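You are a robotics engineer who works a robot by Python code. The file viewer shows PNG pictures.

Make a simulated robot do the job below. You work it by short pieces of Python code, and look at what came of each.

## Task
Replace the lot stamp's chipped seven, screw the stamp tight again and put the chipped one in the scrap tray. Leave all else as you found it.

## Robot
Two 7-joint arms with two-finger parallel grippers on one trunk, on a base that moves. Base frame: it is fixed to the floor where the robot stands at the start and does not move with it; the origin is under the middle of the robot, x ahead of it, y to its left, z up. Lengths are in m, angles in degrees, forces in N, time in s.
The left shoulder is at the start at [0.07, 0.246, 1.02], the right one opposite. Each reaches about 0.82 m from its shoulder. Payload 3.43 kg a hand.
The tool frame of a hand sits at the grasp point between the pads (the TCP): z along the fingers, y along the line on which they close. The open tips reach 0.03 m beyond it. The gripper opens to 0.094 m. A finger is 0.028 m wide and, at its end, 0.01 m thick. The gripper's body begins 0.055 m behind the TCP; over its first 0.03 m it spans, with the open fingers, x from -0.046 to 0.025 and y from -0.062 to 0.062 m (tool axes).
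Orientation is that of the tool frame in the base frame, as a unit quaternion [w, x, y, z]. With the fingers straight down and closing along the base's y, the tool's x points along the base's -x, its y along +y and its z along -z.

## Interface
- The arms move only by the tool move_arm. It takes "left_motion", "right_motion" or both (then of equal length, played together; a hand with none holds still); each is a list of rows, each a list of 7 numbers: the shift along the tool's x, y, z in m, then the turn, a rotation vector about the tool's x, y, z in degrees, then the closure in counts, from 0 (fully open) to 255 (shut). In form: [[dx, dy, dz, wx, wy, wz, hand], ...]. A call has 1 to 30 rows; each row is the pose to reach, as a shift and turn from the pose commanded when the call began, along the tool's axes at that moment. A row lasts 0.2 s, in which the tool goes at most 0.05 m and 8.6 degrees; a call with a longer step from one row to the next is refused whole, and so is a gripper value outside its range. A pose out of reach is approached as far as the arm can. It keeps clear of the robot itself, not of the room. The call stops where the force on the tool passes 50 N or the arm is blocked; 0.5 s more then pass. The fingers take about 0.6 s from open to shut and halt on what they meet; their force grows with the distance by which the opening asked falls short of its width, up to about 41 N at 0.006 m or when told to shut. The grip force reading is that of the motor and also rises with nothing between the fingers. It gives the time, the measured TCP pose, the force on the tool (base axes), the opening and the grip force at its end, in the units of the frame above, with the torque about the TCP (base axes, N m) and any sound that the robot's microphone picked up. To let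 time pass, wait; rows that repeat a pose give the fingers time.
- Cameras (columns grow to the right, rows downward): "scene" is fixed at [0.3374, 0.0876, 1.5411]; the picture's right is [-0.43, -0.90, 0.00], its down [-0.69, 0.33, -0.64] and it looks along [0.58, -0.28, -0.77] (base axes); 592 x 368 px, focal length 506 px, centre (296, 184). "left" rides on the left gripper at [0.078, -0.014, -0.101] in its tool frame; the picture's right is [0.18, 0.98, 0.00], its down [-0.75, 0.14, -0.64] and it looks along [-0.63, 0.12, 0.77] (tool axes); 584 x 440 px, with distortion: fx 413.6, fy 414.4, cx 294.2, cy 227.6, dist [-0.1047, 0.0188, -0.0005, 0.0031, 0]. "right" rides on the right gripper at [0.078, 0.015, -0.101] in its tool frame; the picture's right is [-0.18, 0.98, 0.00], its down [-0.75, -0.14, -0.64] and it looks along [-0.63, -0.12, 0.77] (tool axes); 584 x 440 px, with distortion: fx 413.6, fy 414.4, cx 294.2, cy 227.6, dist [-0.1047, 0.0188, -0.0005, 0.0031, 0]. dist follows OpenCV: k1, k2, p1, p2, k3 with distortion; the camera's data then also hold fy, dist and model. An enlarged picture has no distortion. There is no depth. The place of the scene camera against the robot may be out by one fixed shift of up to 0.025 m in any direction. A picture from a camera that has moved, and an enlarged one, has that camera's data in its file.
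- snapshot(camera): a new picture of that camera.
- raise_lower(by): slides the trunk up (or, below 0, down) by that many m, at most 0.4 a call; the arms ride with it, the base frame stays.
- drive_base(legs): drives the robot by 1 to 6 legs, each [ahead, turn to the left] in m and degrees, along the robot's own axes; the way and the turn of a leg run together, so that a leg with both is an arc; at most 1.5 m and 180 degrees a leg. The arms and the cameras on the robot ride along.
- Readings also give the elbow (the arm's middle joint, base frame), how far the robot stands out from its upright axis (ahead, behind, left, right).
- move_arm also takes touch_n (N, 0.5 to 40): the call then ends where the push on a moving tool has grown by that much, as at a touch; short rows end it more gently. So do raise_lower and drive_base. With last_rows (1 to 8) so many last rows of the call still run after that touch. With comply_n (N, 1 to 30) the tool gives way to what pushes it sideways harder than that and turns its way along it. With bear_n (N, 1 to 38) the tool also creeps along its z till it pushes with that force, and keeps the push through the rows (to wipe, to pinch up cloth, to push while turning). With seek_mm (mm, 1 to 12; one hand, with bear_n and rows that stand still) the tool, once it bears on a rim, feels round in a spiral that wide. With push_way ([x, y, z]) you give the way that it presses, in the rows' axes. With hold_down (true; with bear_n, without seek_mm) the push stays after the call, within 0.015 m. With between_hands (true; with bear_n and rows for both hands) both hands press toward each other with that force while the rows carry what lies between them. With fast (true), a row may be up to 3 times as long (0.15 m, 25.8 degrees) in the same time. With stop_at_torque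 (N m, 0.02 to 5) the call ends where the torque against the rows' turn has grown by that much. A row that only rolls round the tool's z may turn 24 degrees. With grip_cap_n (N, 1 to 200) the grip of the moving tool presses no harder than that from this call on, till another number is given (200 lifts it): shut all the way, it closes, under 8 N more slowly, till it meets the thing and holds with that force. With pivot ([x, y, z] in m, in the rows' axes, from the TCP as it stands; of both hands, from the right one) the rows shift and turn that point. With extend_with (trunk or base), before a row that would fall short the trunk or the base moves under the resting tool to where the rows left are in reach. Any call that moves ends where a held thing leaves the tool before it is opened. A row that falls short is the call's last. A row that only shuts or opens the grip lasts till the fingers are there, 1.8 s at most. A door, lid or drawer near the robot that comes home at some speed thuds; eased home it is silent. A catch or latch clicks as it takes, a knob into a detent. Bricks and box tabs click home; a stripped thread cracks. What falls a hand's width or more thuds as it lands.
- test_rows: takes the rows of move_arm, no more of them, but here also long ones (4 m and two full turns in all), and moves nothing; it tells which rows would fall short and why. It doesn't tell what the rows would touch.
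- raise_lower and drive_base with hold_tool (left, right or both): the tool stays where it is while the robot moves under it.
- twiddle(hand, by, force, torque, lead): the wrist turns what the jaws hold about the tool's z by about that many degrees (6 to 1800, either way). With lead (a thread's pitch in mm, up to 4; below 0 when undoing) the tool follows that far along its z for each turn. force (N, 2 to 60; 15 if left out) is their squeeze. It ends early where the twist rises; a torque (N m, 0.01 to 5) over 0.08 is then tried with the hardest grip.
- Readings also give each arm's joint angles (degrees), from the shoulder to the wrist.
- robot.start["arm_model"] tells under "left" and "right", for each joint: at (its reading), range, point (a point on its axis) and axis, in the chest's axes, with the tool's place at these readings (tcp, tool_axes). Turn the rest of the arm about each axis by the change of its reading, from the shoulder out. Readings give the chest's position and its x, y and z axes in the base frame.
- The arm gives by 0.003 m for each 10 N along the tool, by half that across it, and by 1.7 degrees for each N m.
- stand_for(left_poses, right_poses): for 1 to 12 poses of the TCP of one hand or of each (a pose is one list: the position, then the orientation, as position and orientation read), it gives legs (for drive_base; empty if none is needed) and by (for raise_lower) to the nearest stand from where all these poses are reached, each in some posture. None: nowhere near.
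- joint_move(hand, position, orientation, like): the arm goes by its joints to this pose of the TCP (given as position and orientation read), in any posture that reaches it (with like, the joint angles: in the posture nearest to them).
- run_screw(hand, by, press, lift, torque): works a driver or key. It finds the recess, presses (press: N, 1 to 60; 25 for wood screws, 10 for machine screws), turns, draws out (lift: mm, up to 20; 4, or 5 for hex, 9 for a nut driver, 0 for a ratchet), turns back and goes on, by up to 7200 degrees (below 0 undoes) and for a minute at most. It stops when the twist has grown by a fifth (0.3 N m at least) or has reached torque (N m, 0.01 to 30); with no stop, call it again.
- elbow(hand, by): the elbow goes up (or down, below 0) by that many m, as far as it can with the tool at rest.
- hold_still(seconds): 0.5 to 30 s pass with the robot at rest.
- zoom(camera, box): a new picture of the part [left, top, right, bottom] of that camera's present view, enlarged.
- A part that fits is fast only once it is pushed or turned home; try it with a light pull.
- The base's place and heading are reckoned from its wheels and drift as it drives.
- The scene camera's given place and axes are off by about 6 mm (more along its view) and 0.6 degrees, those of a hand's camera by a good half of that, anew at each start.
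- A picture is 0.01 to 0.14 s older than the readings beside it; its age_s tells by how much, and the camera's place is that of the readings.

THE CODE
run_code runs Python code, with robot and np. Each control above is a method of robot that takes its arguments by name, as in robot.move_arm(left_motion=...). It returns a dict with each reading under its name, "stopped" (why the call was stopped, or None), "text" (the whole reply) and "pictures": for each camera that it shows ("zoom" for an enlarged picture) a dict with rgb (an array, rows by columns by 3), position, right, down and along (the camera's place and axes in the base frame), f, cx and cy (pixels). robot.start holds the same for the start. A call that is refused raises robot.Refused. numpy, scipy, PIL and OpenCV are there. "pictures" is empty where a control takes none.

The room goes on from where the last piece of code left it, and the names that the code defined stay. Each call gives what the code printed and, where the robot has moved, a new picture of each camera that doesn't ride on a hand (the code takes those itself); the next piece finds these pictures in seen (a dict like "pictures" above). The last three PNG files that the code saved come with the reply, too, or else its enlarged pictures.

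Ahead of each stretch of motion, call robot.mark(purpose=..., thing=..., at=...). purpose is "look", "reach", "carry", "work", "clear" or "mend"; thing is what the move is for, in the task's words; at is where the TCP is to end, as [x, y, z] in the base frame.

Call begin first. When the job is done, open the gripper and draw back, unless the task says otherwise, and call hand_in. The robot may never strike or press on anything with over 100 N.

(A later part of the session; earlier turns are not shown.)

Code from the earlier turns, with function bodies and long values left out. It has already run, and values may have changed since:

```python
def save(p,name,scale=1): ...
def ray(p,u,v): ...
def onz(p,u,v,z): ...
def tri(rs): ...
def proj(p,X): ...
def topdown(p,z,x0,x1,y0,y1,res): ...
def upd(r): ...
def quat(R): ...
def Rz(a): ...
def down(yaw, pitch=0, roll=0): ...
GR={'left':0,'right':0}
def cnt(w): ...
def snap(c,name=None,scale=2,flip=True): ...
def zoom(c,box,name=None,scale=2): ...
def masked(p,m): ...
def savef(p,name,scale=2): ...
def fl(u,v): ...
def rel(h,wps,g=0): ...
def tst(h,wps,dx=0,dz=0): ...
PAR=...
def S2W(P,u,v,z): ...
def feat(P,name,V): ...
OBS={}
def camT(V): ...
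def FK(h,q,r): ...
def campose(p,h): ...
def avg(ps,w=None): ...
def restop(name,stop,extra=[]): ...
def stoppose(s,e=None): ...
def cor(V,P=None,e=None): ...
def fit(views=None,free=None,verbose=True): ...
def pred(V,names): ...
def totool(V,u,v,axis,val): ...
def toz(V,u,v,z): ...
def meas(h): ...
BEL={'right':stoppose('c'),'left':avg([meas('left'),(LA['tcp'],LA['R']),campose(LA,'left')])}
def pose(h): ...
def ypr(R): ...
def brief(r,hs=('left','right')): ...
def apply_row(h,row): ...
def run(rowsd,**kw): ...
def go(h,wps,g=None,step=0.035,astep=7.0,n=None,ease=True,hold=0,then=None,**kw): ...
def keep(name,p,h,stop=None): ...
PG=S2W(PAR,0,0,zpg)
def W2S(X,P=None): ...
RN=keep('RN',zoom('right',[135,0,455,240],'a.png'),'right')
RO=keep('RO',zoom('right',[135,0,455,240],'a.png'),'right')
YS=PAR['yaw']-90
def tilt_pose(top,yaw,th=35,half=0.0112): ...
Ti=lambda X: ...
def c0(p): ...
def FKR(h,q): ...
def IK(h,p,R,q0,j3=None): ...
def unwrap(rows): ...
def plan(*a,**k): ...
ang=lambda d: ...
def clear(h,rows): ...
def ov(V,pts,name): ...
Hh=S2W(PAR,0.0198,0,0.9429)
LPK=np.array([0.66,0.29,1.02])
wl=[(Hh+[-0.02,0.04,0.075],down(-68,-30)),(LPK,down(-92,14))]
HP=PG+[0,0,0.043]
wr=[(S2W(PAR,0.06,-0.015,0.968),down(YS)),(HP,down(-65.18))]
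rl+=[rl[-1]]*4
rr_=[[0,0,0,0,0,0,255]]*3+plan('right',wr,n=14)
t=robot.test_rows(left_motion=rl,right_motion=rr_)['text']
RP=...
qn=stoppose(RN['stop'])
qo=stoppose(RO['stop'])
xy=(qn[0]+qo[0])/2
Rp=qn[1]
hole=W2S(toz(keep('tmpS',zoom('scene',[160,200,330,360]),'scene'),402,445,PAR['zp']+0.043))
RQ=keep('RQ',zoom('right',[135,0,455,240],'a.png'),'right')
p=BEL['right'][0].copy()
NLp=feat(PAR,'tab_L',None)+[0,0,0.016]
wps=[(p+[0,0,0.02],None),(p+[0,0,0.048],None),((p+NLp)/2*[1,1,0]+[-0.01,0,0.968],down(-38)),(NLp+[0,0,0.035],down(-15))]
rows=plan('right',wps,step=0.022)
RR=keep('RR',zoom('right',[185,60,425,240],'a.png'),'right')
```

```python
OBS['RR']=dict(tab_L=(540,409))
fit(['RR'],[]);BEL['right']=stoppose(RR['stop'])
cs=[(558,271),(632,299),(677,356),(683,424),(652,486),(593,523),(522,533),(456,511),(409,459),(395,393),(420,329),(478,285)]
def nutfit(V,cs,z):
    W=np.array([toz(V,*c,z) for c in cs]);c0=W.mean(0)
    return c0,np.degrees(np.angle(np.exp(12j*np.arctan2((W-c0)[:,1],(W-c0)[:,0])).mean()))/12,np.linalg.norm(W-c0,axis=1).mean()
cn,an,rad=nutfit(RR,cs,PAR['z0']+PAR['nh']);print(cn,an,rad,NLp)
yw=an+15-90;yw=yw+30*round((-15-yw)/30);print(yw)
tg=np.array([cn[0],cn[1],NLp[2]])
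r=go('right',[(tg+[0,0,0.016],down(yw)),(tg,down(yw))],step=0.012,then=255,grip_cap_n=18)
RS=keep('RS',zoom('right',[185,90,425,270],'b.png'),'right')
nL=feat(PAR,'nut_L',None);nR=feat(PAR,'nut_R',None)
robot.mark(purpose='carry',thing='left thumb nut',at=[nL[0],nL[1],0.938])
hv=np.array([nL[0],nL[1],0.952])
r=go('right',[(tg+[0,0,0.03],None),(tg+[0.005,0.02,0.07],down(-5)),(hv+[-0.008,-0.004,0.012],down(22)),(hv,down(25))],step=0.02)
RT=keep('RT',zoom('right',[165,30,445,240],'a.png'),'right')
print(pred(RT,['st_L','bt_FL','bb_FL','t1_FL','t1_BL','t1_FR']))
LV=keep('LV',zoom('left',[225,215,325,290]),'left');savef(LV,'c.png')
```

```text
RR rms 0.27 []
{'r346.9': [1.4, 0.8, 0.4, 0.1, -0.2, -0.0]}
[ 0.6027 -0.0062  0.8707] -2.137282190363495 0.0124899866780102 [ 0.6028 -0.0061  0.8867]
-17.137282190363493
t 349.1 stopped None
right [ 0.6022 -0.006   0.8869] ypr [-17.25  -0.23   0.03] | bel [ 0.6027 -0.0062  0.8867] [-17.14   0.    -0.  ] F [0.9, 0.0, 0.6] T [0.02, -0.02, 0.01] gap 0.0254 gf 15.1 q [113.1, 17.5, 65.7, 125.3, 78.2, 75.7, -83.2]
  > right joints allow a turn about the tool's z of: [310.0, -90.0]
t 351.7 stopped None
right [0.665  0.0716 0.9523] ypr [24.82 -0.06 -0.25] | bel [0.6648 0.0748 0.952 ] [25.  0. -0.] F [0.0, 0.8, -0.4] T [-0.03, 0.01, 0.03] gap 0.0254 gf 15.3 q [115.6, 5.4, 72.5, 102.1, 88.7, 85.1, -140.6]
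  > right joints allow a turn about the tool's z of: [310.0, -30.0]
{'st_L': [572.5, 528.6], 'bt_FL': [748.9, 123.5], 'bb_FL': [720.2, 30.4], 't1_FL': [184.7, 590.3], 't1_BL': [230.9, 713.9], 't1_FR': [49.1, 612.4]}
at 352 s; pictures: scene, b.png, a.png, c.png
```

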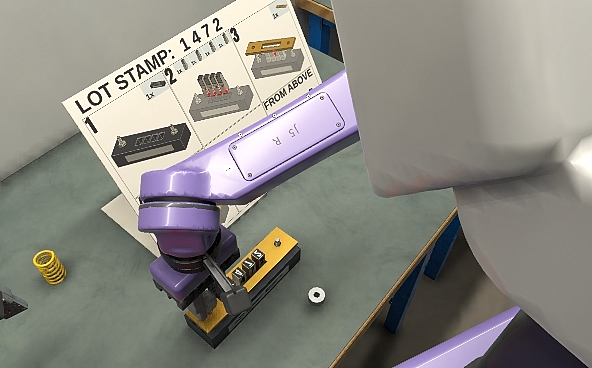

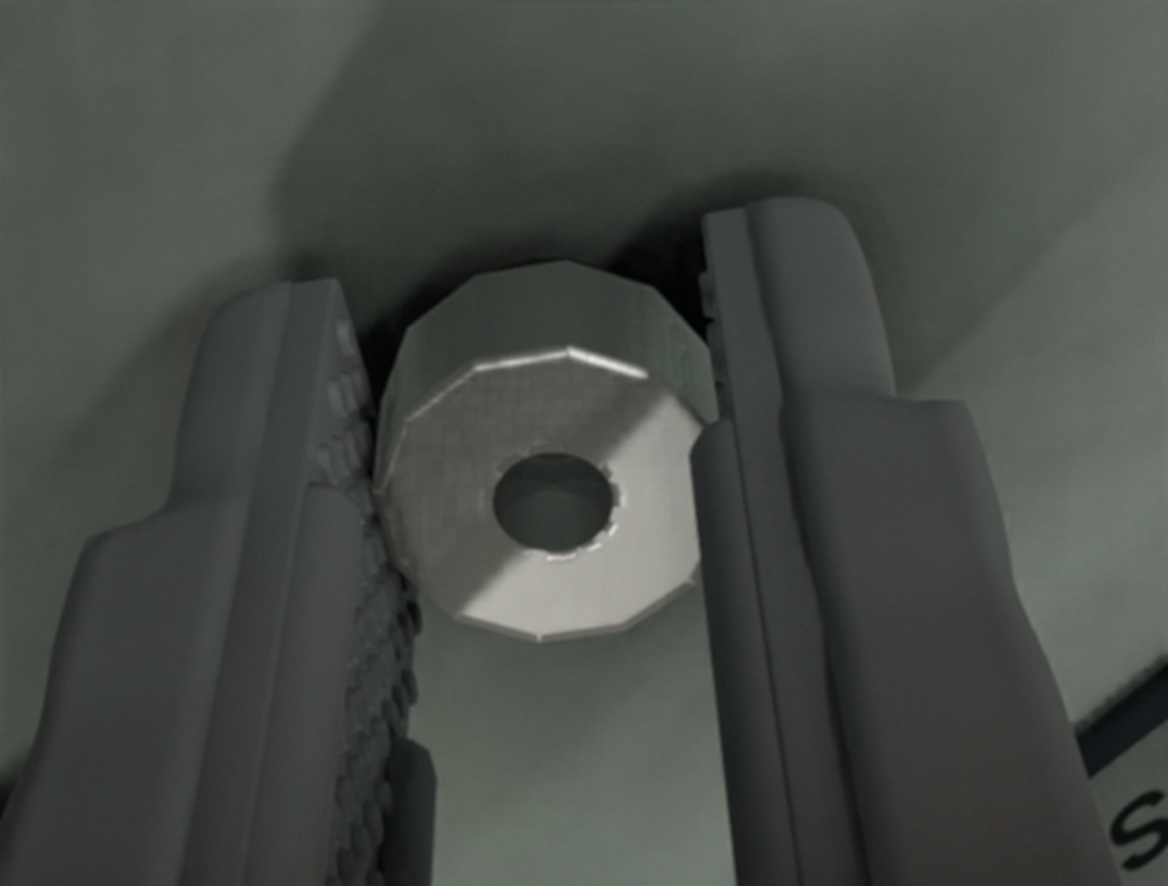

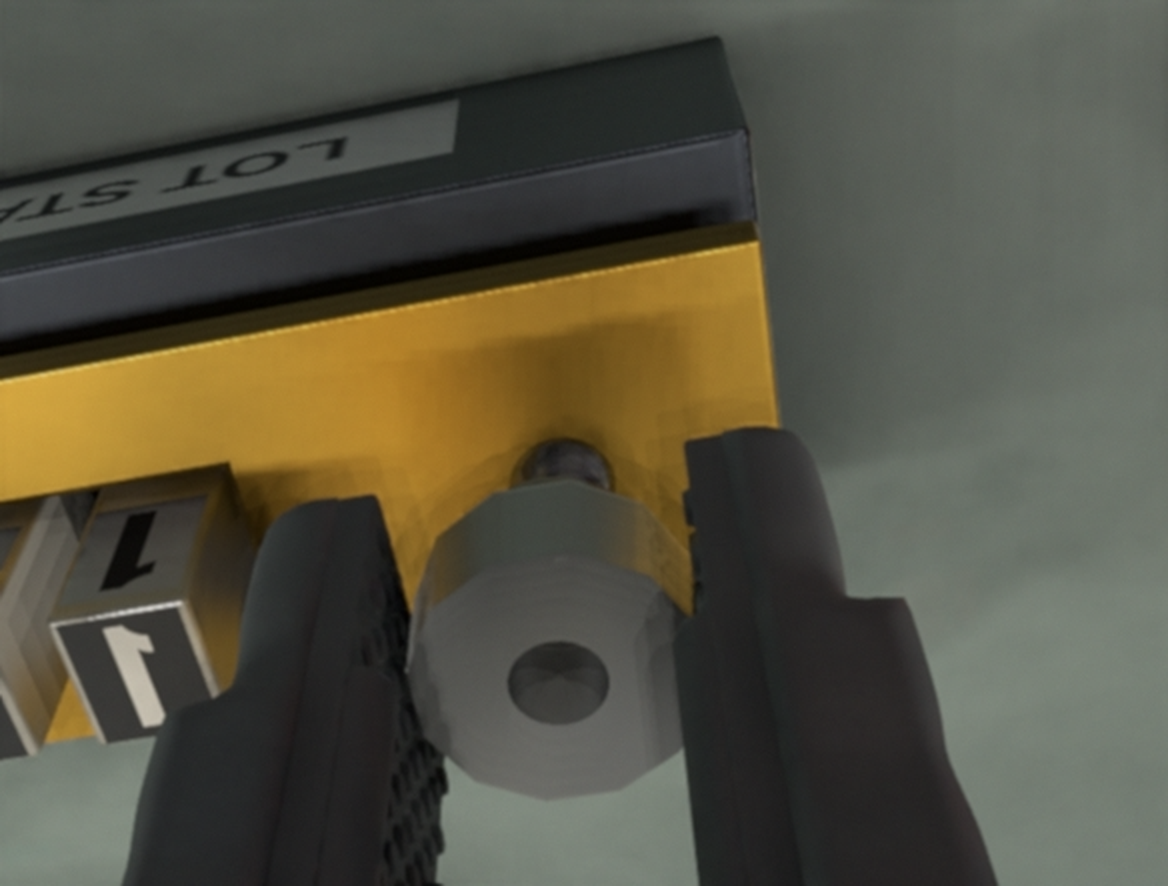

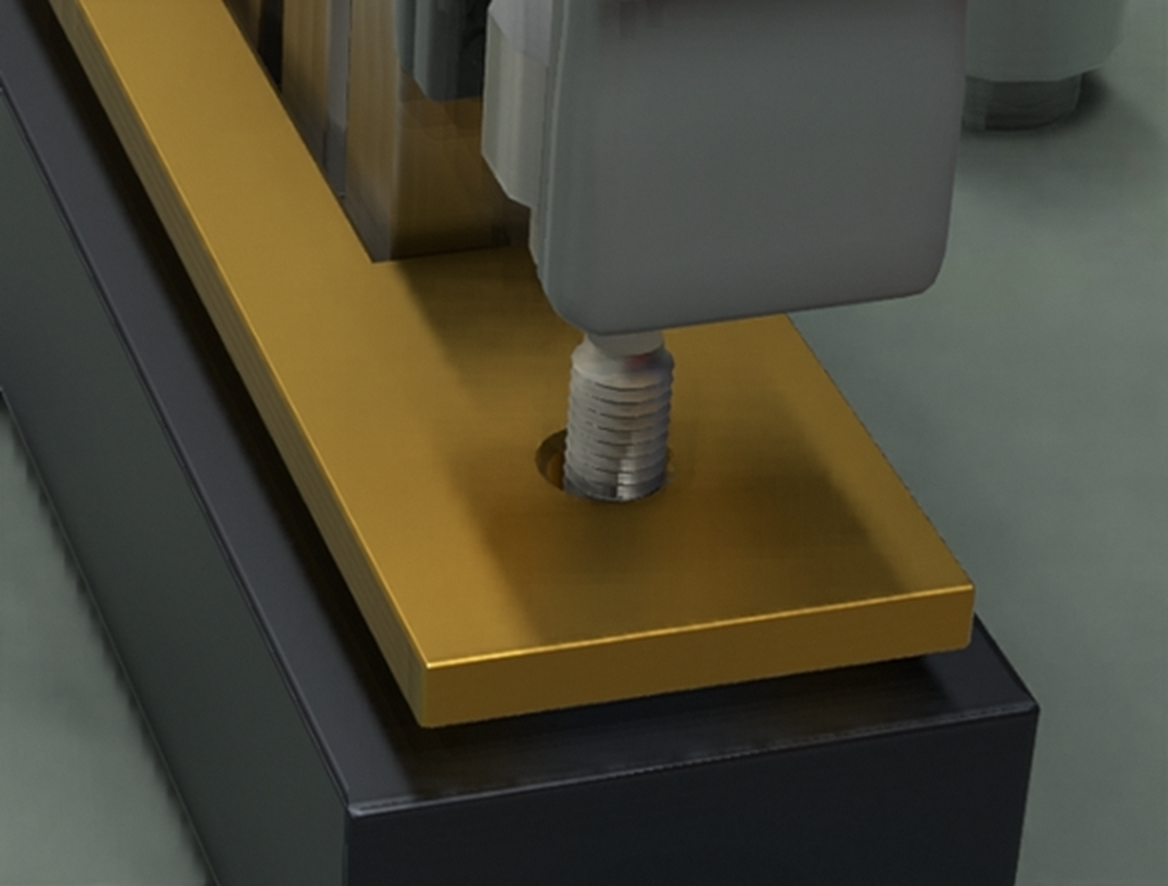

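```python
OBS['RT']=dict(bt_FL=(749,130),bb_FL=(720,37),t1_FL=(186,600),t1_FR=(49,623),t1_BR=(101,745))
fit(['RT'],[]);BEL['right']=stoppose(RT['stop']);print(BEL['right'][0],ypr(BEL['right'][1]),nL)
ih=totool(RT,558,683,2,0.016);print(ih,totool(RS,552,502,2,0.016))
Rn=down(25);tg=nL-Rn.apply([ih[0]*0.7,ih[1]*0.5,0])
rows=rel('right',[([tg[0],tg[1],z],Rn) for z in (0.950,0.9475,0.9455,0.944,0.9425,0.941,0.9395,0.9385,0.9375,0.9365,0.9355,0.9345,0.9335)],255)
r=run({'right':rows},touch_n=3)
RU=keep('RU',zoom('right',[165,30,445,240],'a.png'),'right')
print(pred(RU,['st_L','bt_FL','bb_FL','t1_FL','t1_BL','t1_FR']))
LV=keep('LV',zoom('left',[225,215,325,290]),'left');savef(LV,'c.png')
```

```text
RT rms 0.95 []
{'r351.7': [-0.7, -0.3, -1.3, 0.3, 0.2, -0.3]}
[0.6641 0.0728 0.9515] [24.86  0.03 -0.12] [0.6648 0.0748 0.9161]
[0.0006 0.     0.016 ] [0.0006 0.     0.016 ]
t 353.4 stopped stopped in row 6 (right hand): the force on the tool changed by as much as was asked; the commanded pose now lies on the row's line, as far along as the tool got
right [0.6654 0.0776 0.9451] ypr [25.18 -0.09 -0.14] | bel [0.6654 0.0776 0.9451] [25.18 -0.09 -0.14] F [-0.5, -0.4, 0.6] T [0.02, -0.01, 0.01] gap 0.0254 gf 15.3 q [114.8, 4.4, 72.1, 101.0, 88.3, 84.6, -140.9]
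  > right joints allow a turn about the tool's z of: [310.0, -30.0]
  > stopped in row 6 (right hand): the force on the tool changed by as much as was asked; the commanded pose now lies on the row's line, as far along as the tool got
{'st_L': [533.6, 551.0], 'bt_FL': [719.4, 129.0], 'bb_FL': [694.0, 31.8], 't1_FL': [124.3, 615.0], 't1_BL': [175.3, 743.0], 't1_FR': [-17.5, 637.2]}
at 353 s; pictures: scene, a.png, c.png
```

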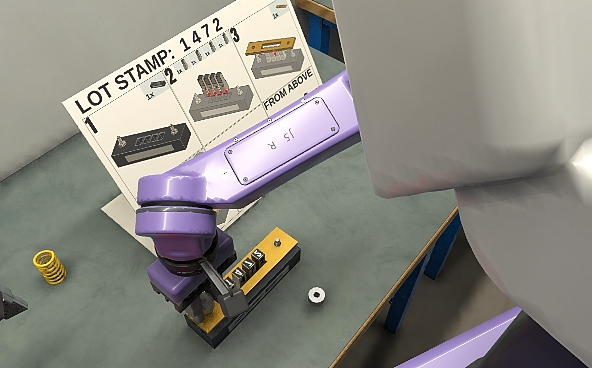

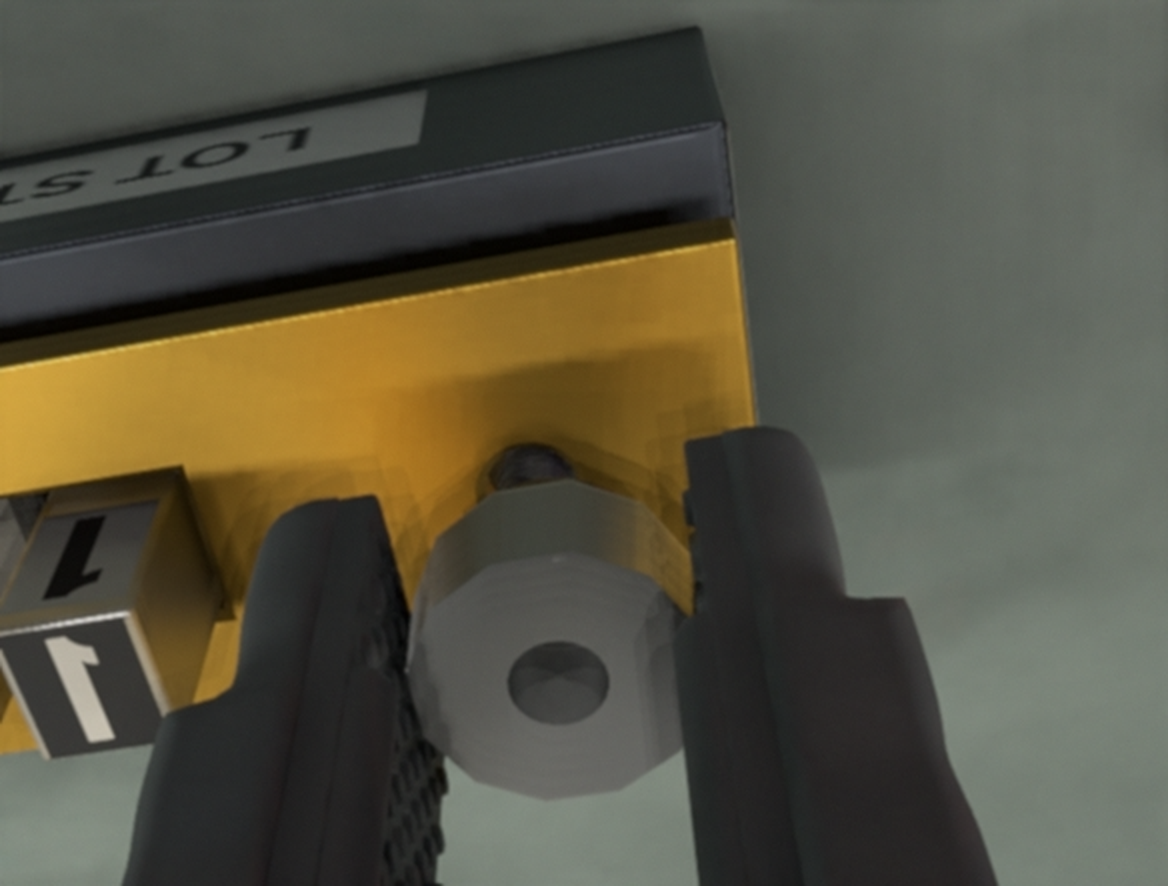

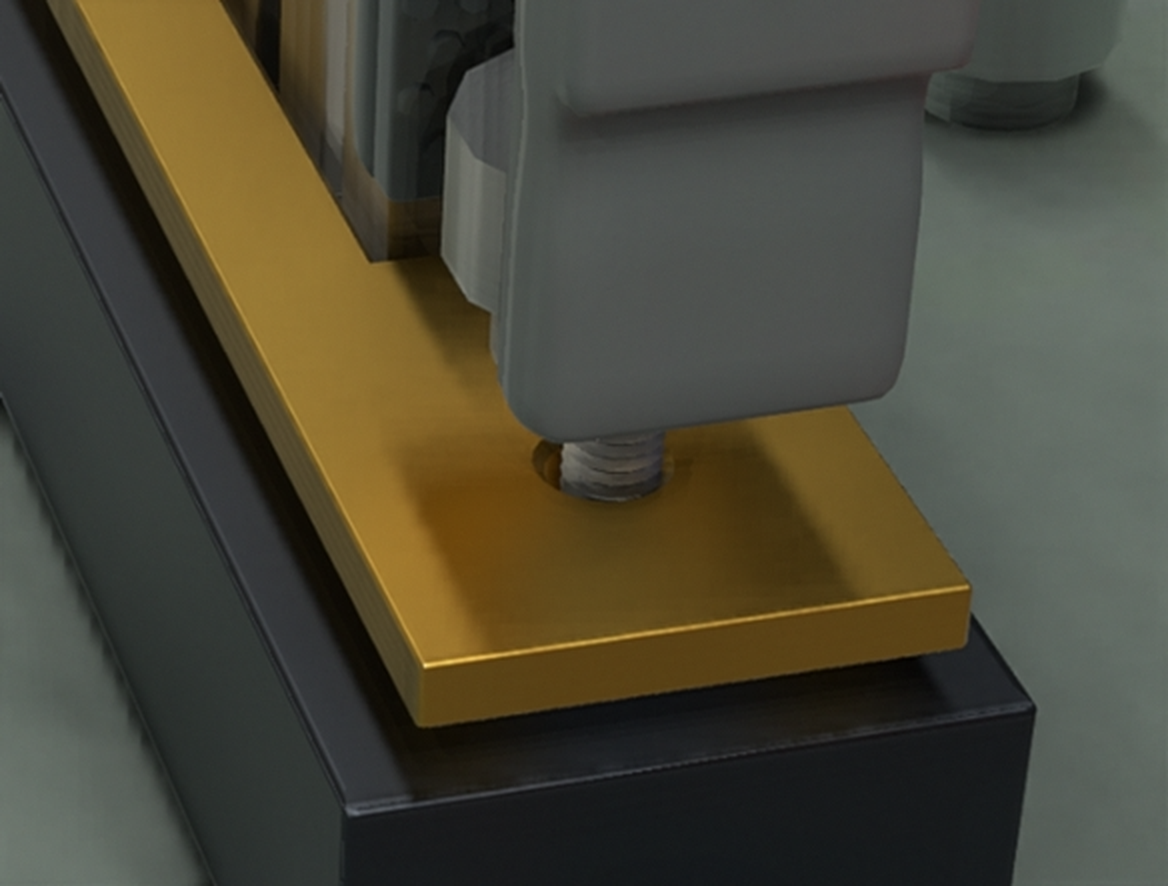

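```python
OBS['RU']=dict(bt_FL=(725,123),bb_FL=(698,28),t1_FL=(132,611),t1_BR=(47,759))
fit(['RU'],[]);q=stoppose(RU['stop']);print(q[0],ypr(q[1]),tg,q[1].inv().apply(tg-q[0]))
print(pred(RU,['st_L']))
# stud's foot, seen directly: its near rim in the plate's hole
print(q[1].inv().apply(toz(RU,533,443,PAR['zp'])-q[0]), stoppose(RT['stop'])[1].inv().apply(toz(RT,567,438,PAR['zp'])-stoppose(RT['stop'])[0]))
```

```text
RU rms 0.89 []
{'r353.4': [0.6, -0.7, 0.4, 0.2, -0.1, -0.1]}
[0.6659 0.0768 0.9451] [25.17 -0.05 -0.15] [0.6652 0.0749 0.9161] [ 0.0013 -0.0013  0.0289]
{'st_L': [539.8, 547.0]}
[ 0.0066 -0.0011  0.0488] [0.0033 0.0018 0.0552]
at 353 s; pictures: none, as the robot has not moved
```

```python
BEL['right']=q
rows=rel('right',[([tg[0],tg[1],z],Rn) for z in (0.9456,0.945,0.944,0.9425,0.941,0.9395,0.9385,0.9375,0.9365,0.9355,0.9345,0.9335)],255)
r=run({'right':rows},touch_n=3)
RV=keep('RV',zoom('right',[165,30,445,240],'a.png'),'right')
print(pred(RV,['st_L','bt_FL','bb_FL','t1_FL','t1_BL','t1_BR']))
LV=keep('LV',zoom('left',[225,215,325,290]),'left');savef(LV,'c.png')
```

```text
t 355.6 stopped stopped in row 8 (right hand): the force on the tool changed by as much as was asked; the commanded pose now lies on the row's line, as far along as the tool got
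right [0.6662 0.0754 0.9386] ypr [24.71  0.2   0.16] | bel [0.6662 0.0754 0.9386] [24.71  0.2   0.16] F [0.0, 0.0, -0.2] T [-0.05, 0.01, 0.0] gap 0.0254 gf 15.4 q [114.2, 5.0, 71.6, 102.1, 87.5, 83.3, -139.3]
  > right joints allow a turn about the tool's z of: [310.0, -30.0]
  > stopped in row 8 (right hand): the force on the tool changed by as much as was asked; the commanded pose now lies on the row's line, as far along as the tool got
{'st_L': [555.7, 587.7], 'bt_FL': [743.7, 150.1], 'bb_FL': [712.4, 45.7], 't1_FL': [135.1, 661.2], 't1_BL': [188.4, 789.8], 't1_BR': [50.3, 811.0]}
at 356 s; pictures: scene, a.png, c.png
```

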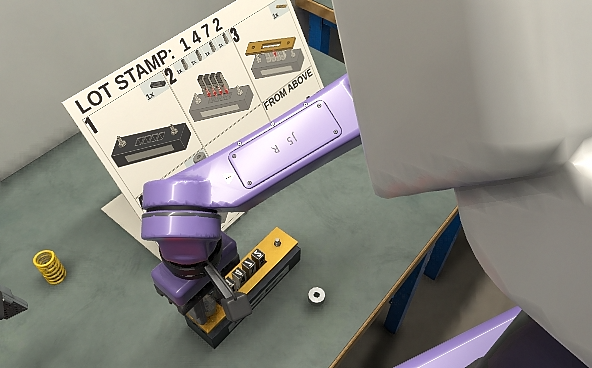

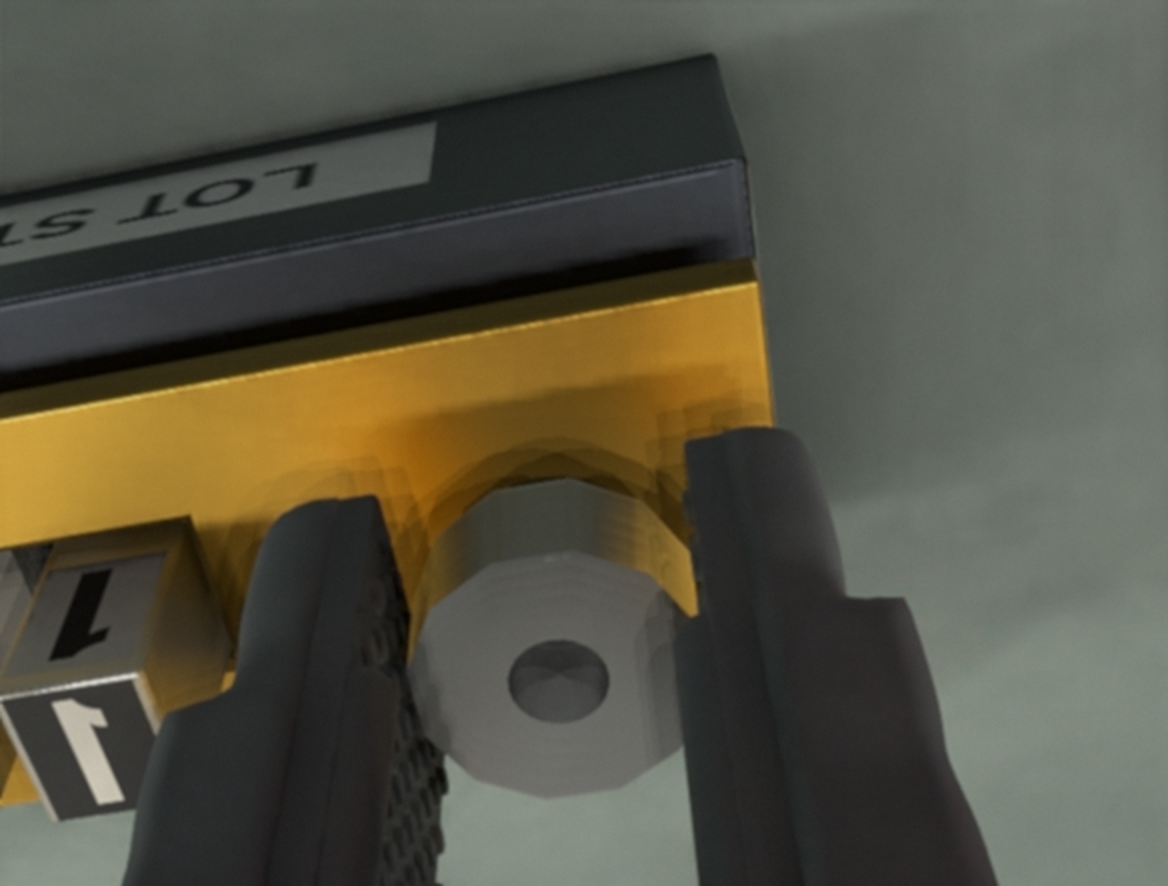

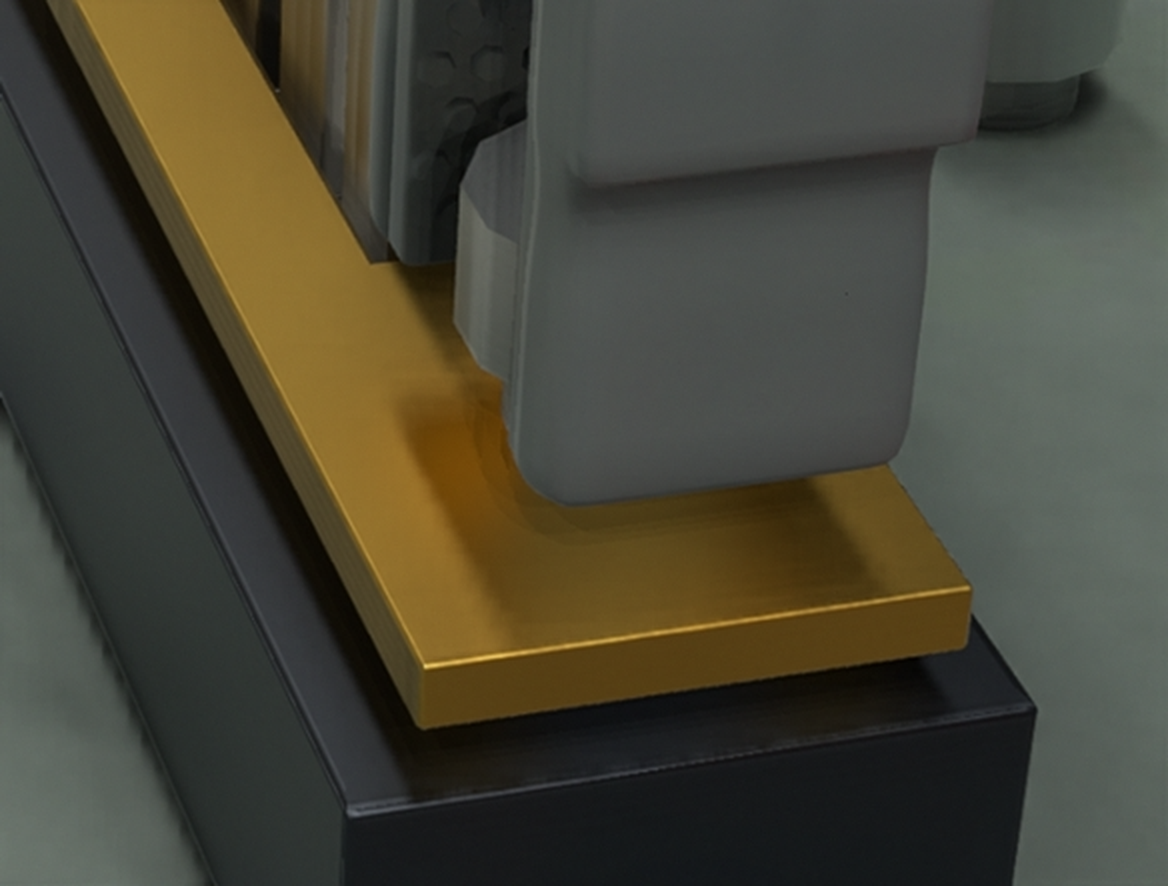

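```python
robot.mark(purpose='work',thing='left thumb nut',at=[nL[0],nL[1],0.9325])
r=upd(robot.twiddle(hand='right',by=1800,force=15,torque=0.3,lead=1.25));brief(r,('right',))
BEL['right']=meas('right')
RW=keep('RW',zoom('right',[165,30,445,240],'a.png'),'right')
print(pred(RW,['nut_L','bt_FL','bt_BL','t1_FL','t1_BL','t1_BR']))
LV=keep('LV',zoom('left',[225,215,325,290]),'left');savef(LV,'c.png')
```

```text
t 415.7 stopped None
right [0.6654 0.0726 0.9321] ypr [94.46 -0.08  0.08] | bel [0.6662 0.0754 0.9386] [24.71  0.2   0.16] F [0.6, 0.0, 0.3] T [-0.02, 0.02, 0.03] gap 0.0393 gf 0.1 q [98.0, 8.2, 84.2, 102.1, 65.4, 101.1, 147.3]
  > left_mean force: [0.09, 0.14, 0.0]
  > right_mean force: [-0.06, -0.01, -0.05]
  > fingers rolled: 1190.0
  > strokes: 7
{'nut_L': [565.7, 704.8], 'bt_FL': [905.0, 564.7], 'bt_BL': [453.0, 781.2], 't1_FL': [401.7, 349.2], 't1_BL': [240.5, 443.9], 't1_BR': [123.7, 294.1]}
at 416 s; pictures: scene, a.png, c.png
```

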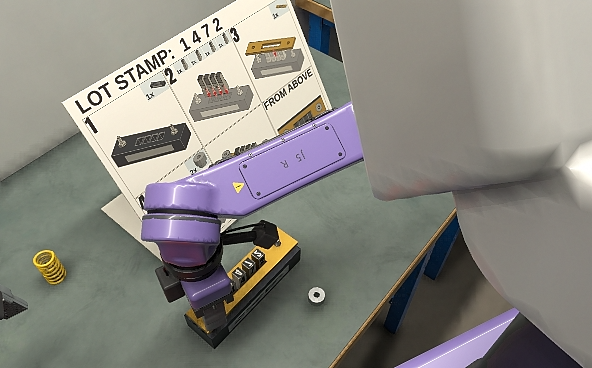

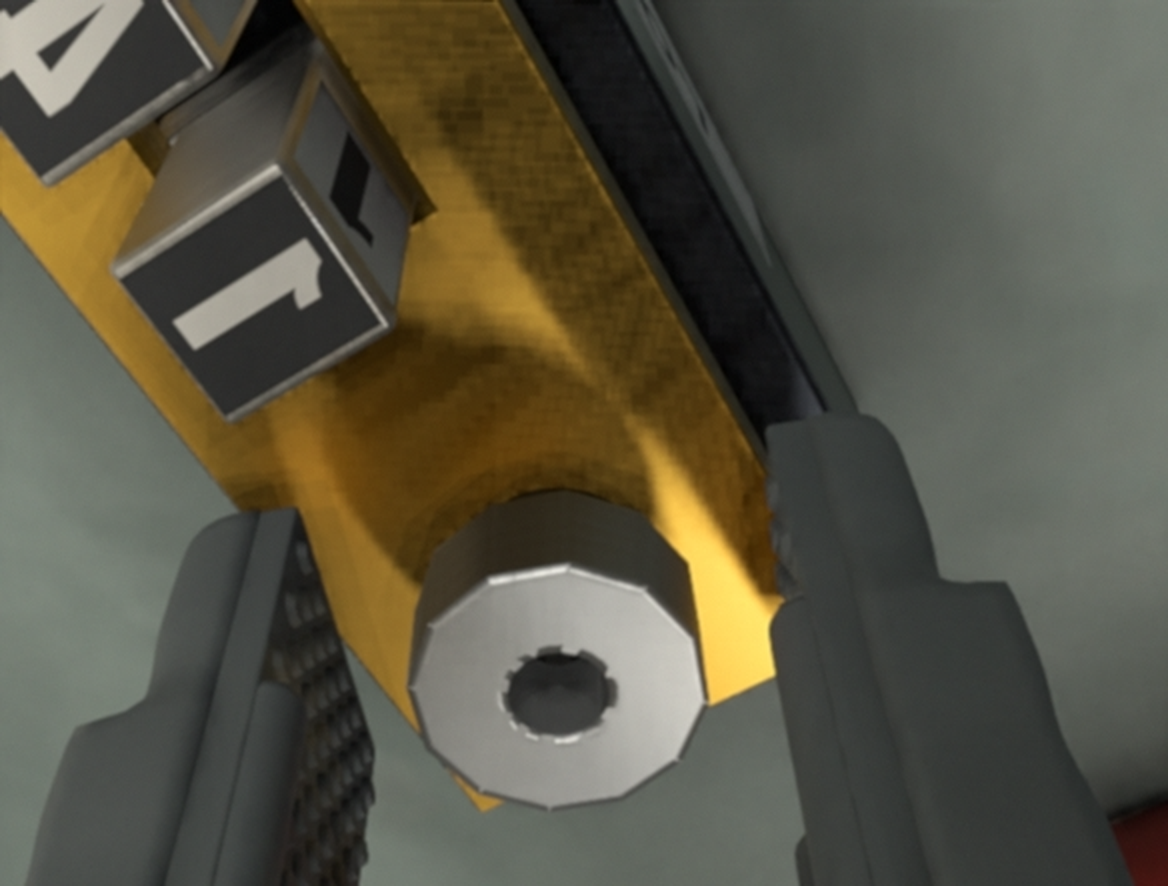

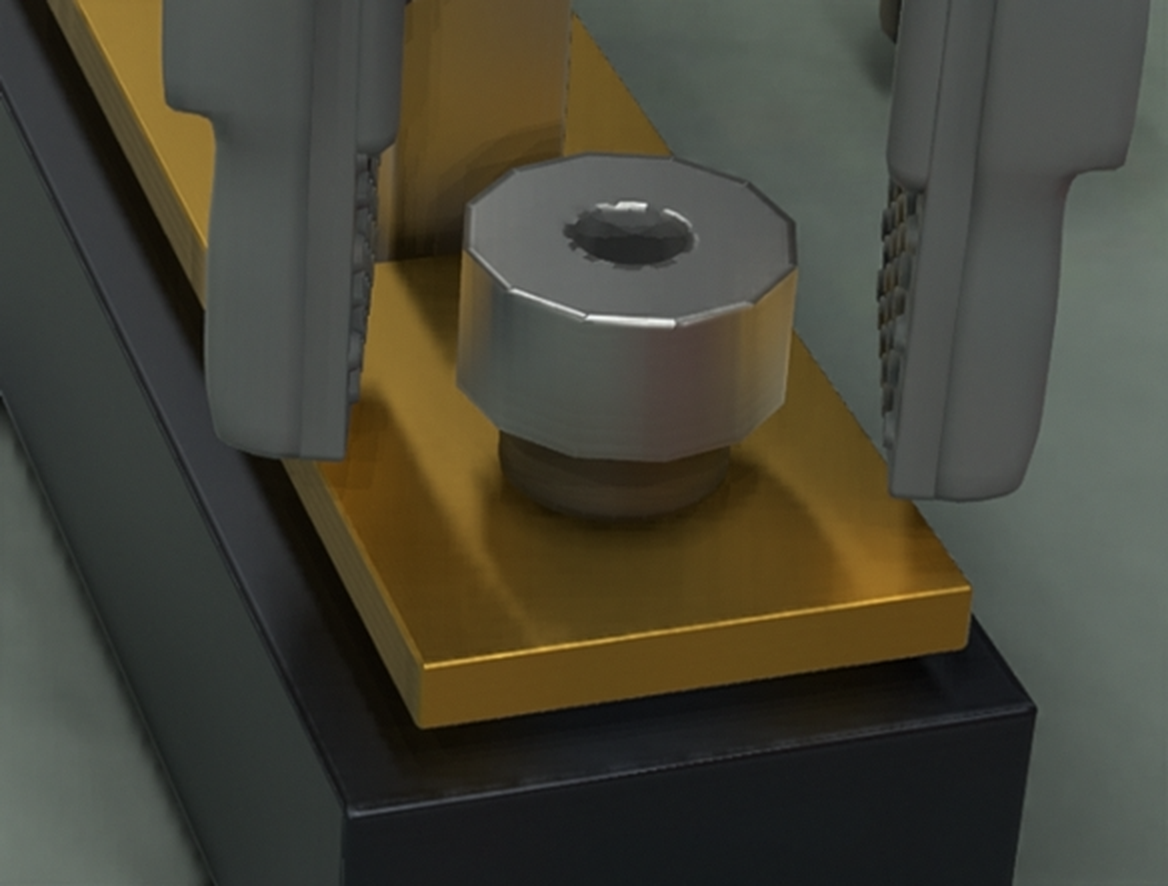

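```python
r=upd(robot.twiddle(hand='right',by=900,force=15,torque=0.3,lead=1.25));brief(r,('right',))
BEL['right']=meas('right')
RX=keep('RX',zoom('right',[165,30,445,240],'a.png'),'right')
print(pred(RX,['nut_L','bt_FL','bt_BL','t1_FL','t1_BL','t1_BR']))
LW=keep('LW',zoom('left',[225,215,325,290]),'left');savef(LW,'c.png')
```

```text
t 457.8 stopped the twist at the wrist rose to the torque asked for
right [0.6653 0.0748 0.9317] ypr [140.48   0.    -0.  ] | bel [0.6654 0.0726 0.9321] [94.46 -0.08  0.08] F [-0.3, 0.0, 0.5] T [0.0, -0.04, -0.02] gap 0.0393 gf 0.1 q [85.3, 8.1, 94.7, 101.7, 47.1, 116.6, 93.7]
  > left_mean force: [0.01, -0.1, 0.08]
  > right_mean force: [-0.12, -0.37, -0.03]
  > fingers rolled: 371.0
  > strokes: 5
{'nut_L': [561.1, 691.7], 'bt_FL': [743.0, 740.2], 'bt_BL': [248.0, 630.7], 't1_FL': [793.7, 351.9], 't1_BL': [599.6, 300.6], 't1_BR': [657.8, 108.0]}
at 458 s; pictures: scene, a.png, c.png
```

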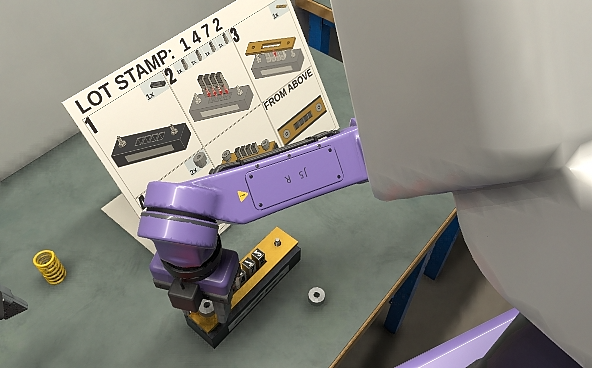

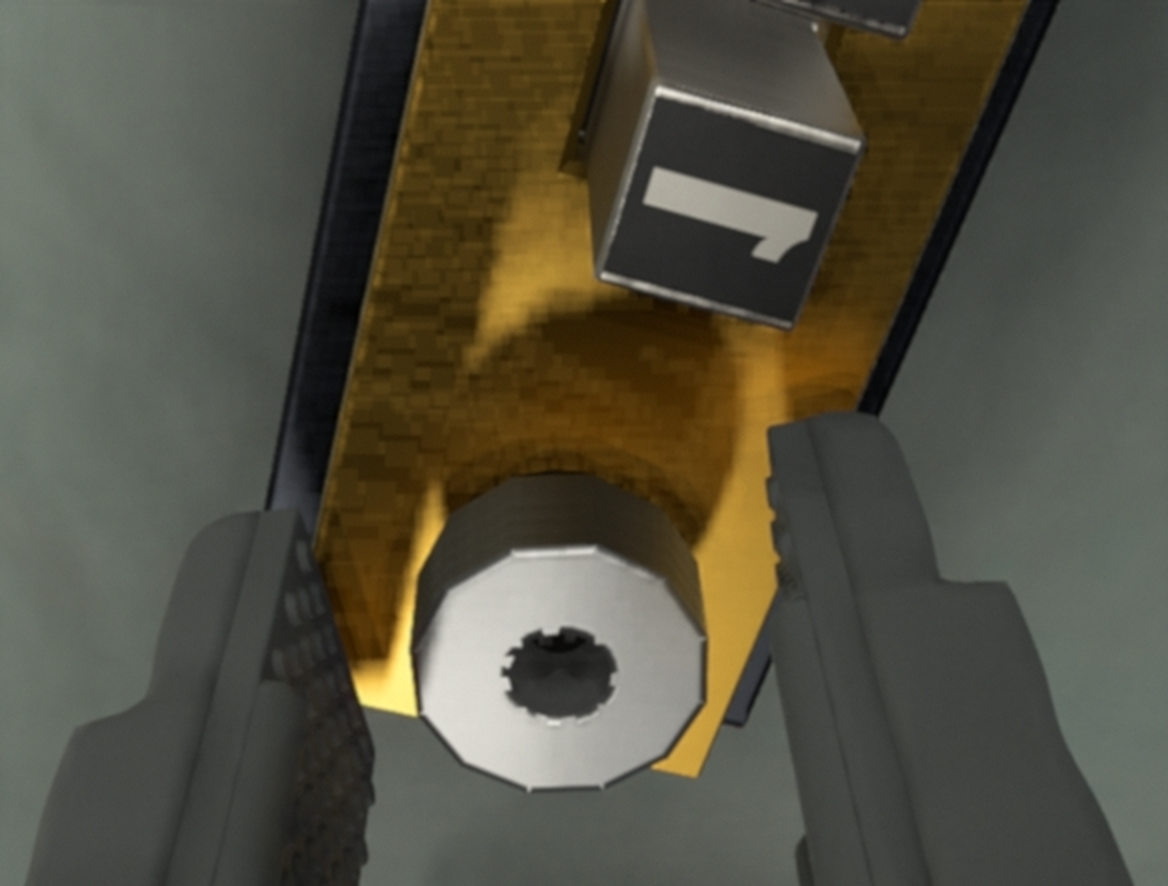

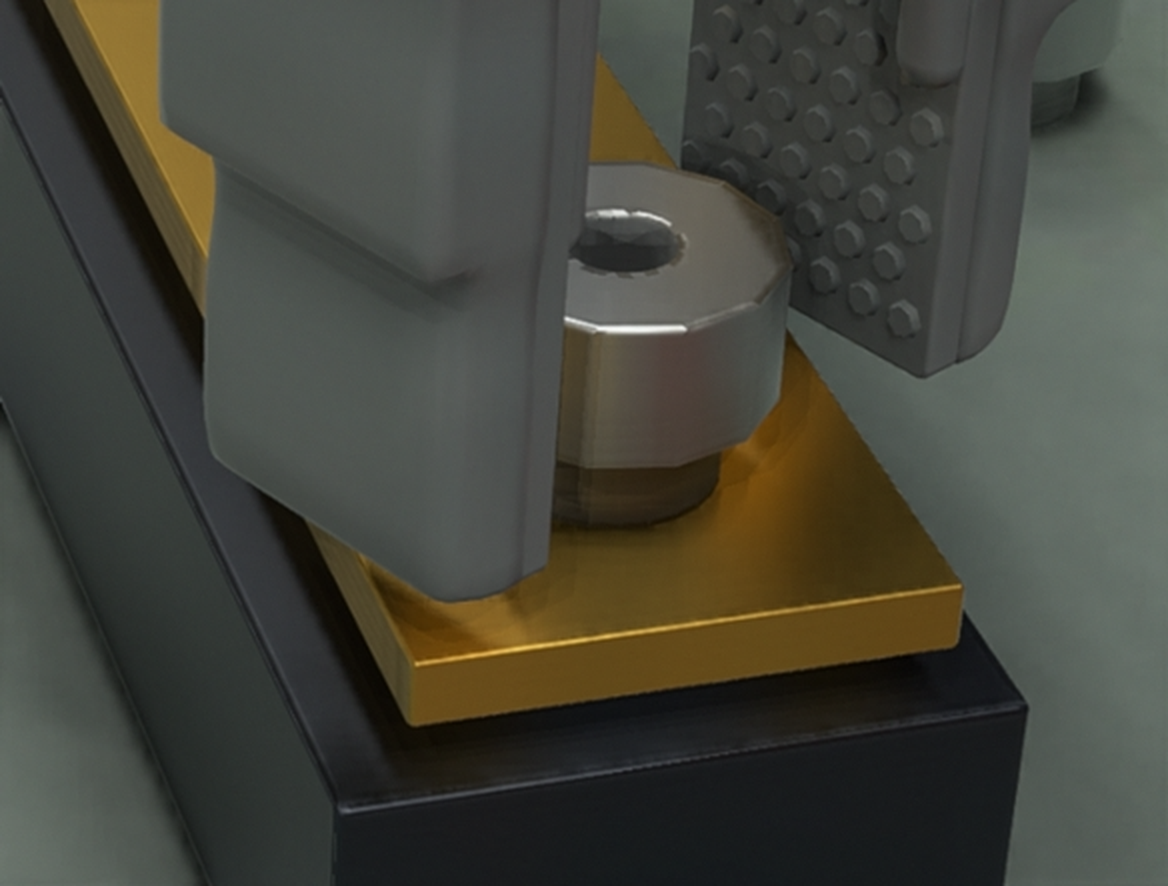

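```python
BEL['right']=avg([meas('right'),campose(RX,'right')]);GR['right']=cnt(0.039)
p=BEL['right'][0].copy()
NRp=feat(PAR,'tab_R',None)+[0,0,0.016]
robot.mark(purpose='reach',thing='right thumb nut',at=list(NRp))
wps=[(p+[0,0,0.015],None),(p+[0,0,0.04],down(-212)),((p+NRp)/2*[1,1,0]+[-0.012,0,0.975],down(-160)),(NRp+[0,0.004,0.06],down(-115)),(NRp+[0,0,0.033],down(-107))]
rows=plan('right',wps,step=0.022,astep=7.5);print(len(rows),robot.test_rows(right_motion=rows)['text'],clear('right',rows).min())
r=run({'right':rows})
RY=keep('RY',zoom('right',[185,60,425,240],'a.png'),'right');print(pred(RY,['tab_R']))
SY=keep('SY',zoom('scene',[175,222,310,352],'b.png'),'scene')
LX=keep('LX',zoom('left',[215,200,365,315]),'left');savef(LX,'c.png')
```

```text
19 every row is in reach 0.105
t 462.1 stopped None
right [ 0.6362 -0.0783  0.9204] ypr [-106.83    0.09    0.07] | bel [ 0.6361 -0.0786  0.9197] [-107.    0.   -0.] F [0.0, 0.7, -0.4] T [-0.03, -0.03, 0.01] gap 0.0393 gf 0.0 q [97.2, 39.8, 82.5, 129.9, 60.8, 101.6, -15.1]
  > right joints allow a turn about the tool's z of: [230.0, -160.0]
{'tab_R': [553.7, 427.3]}
at 462 s; pictures: scene, a.png, b.png, c.png
```

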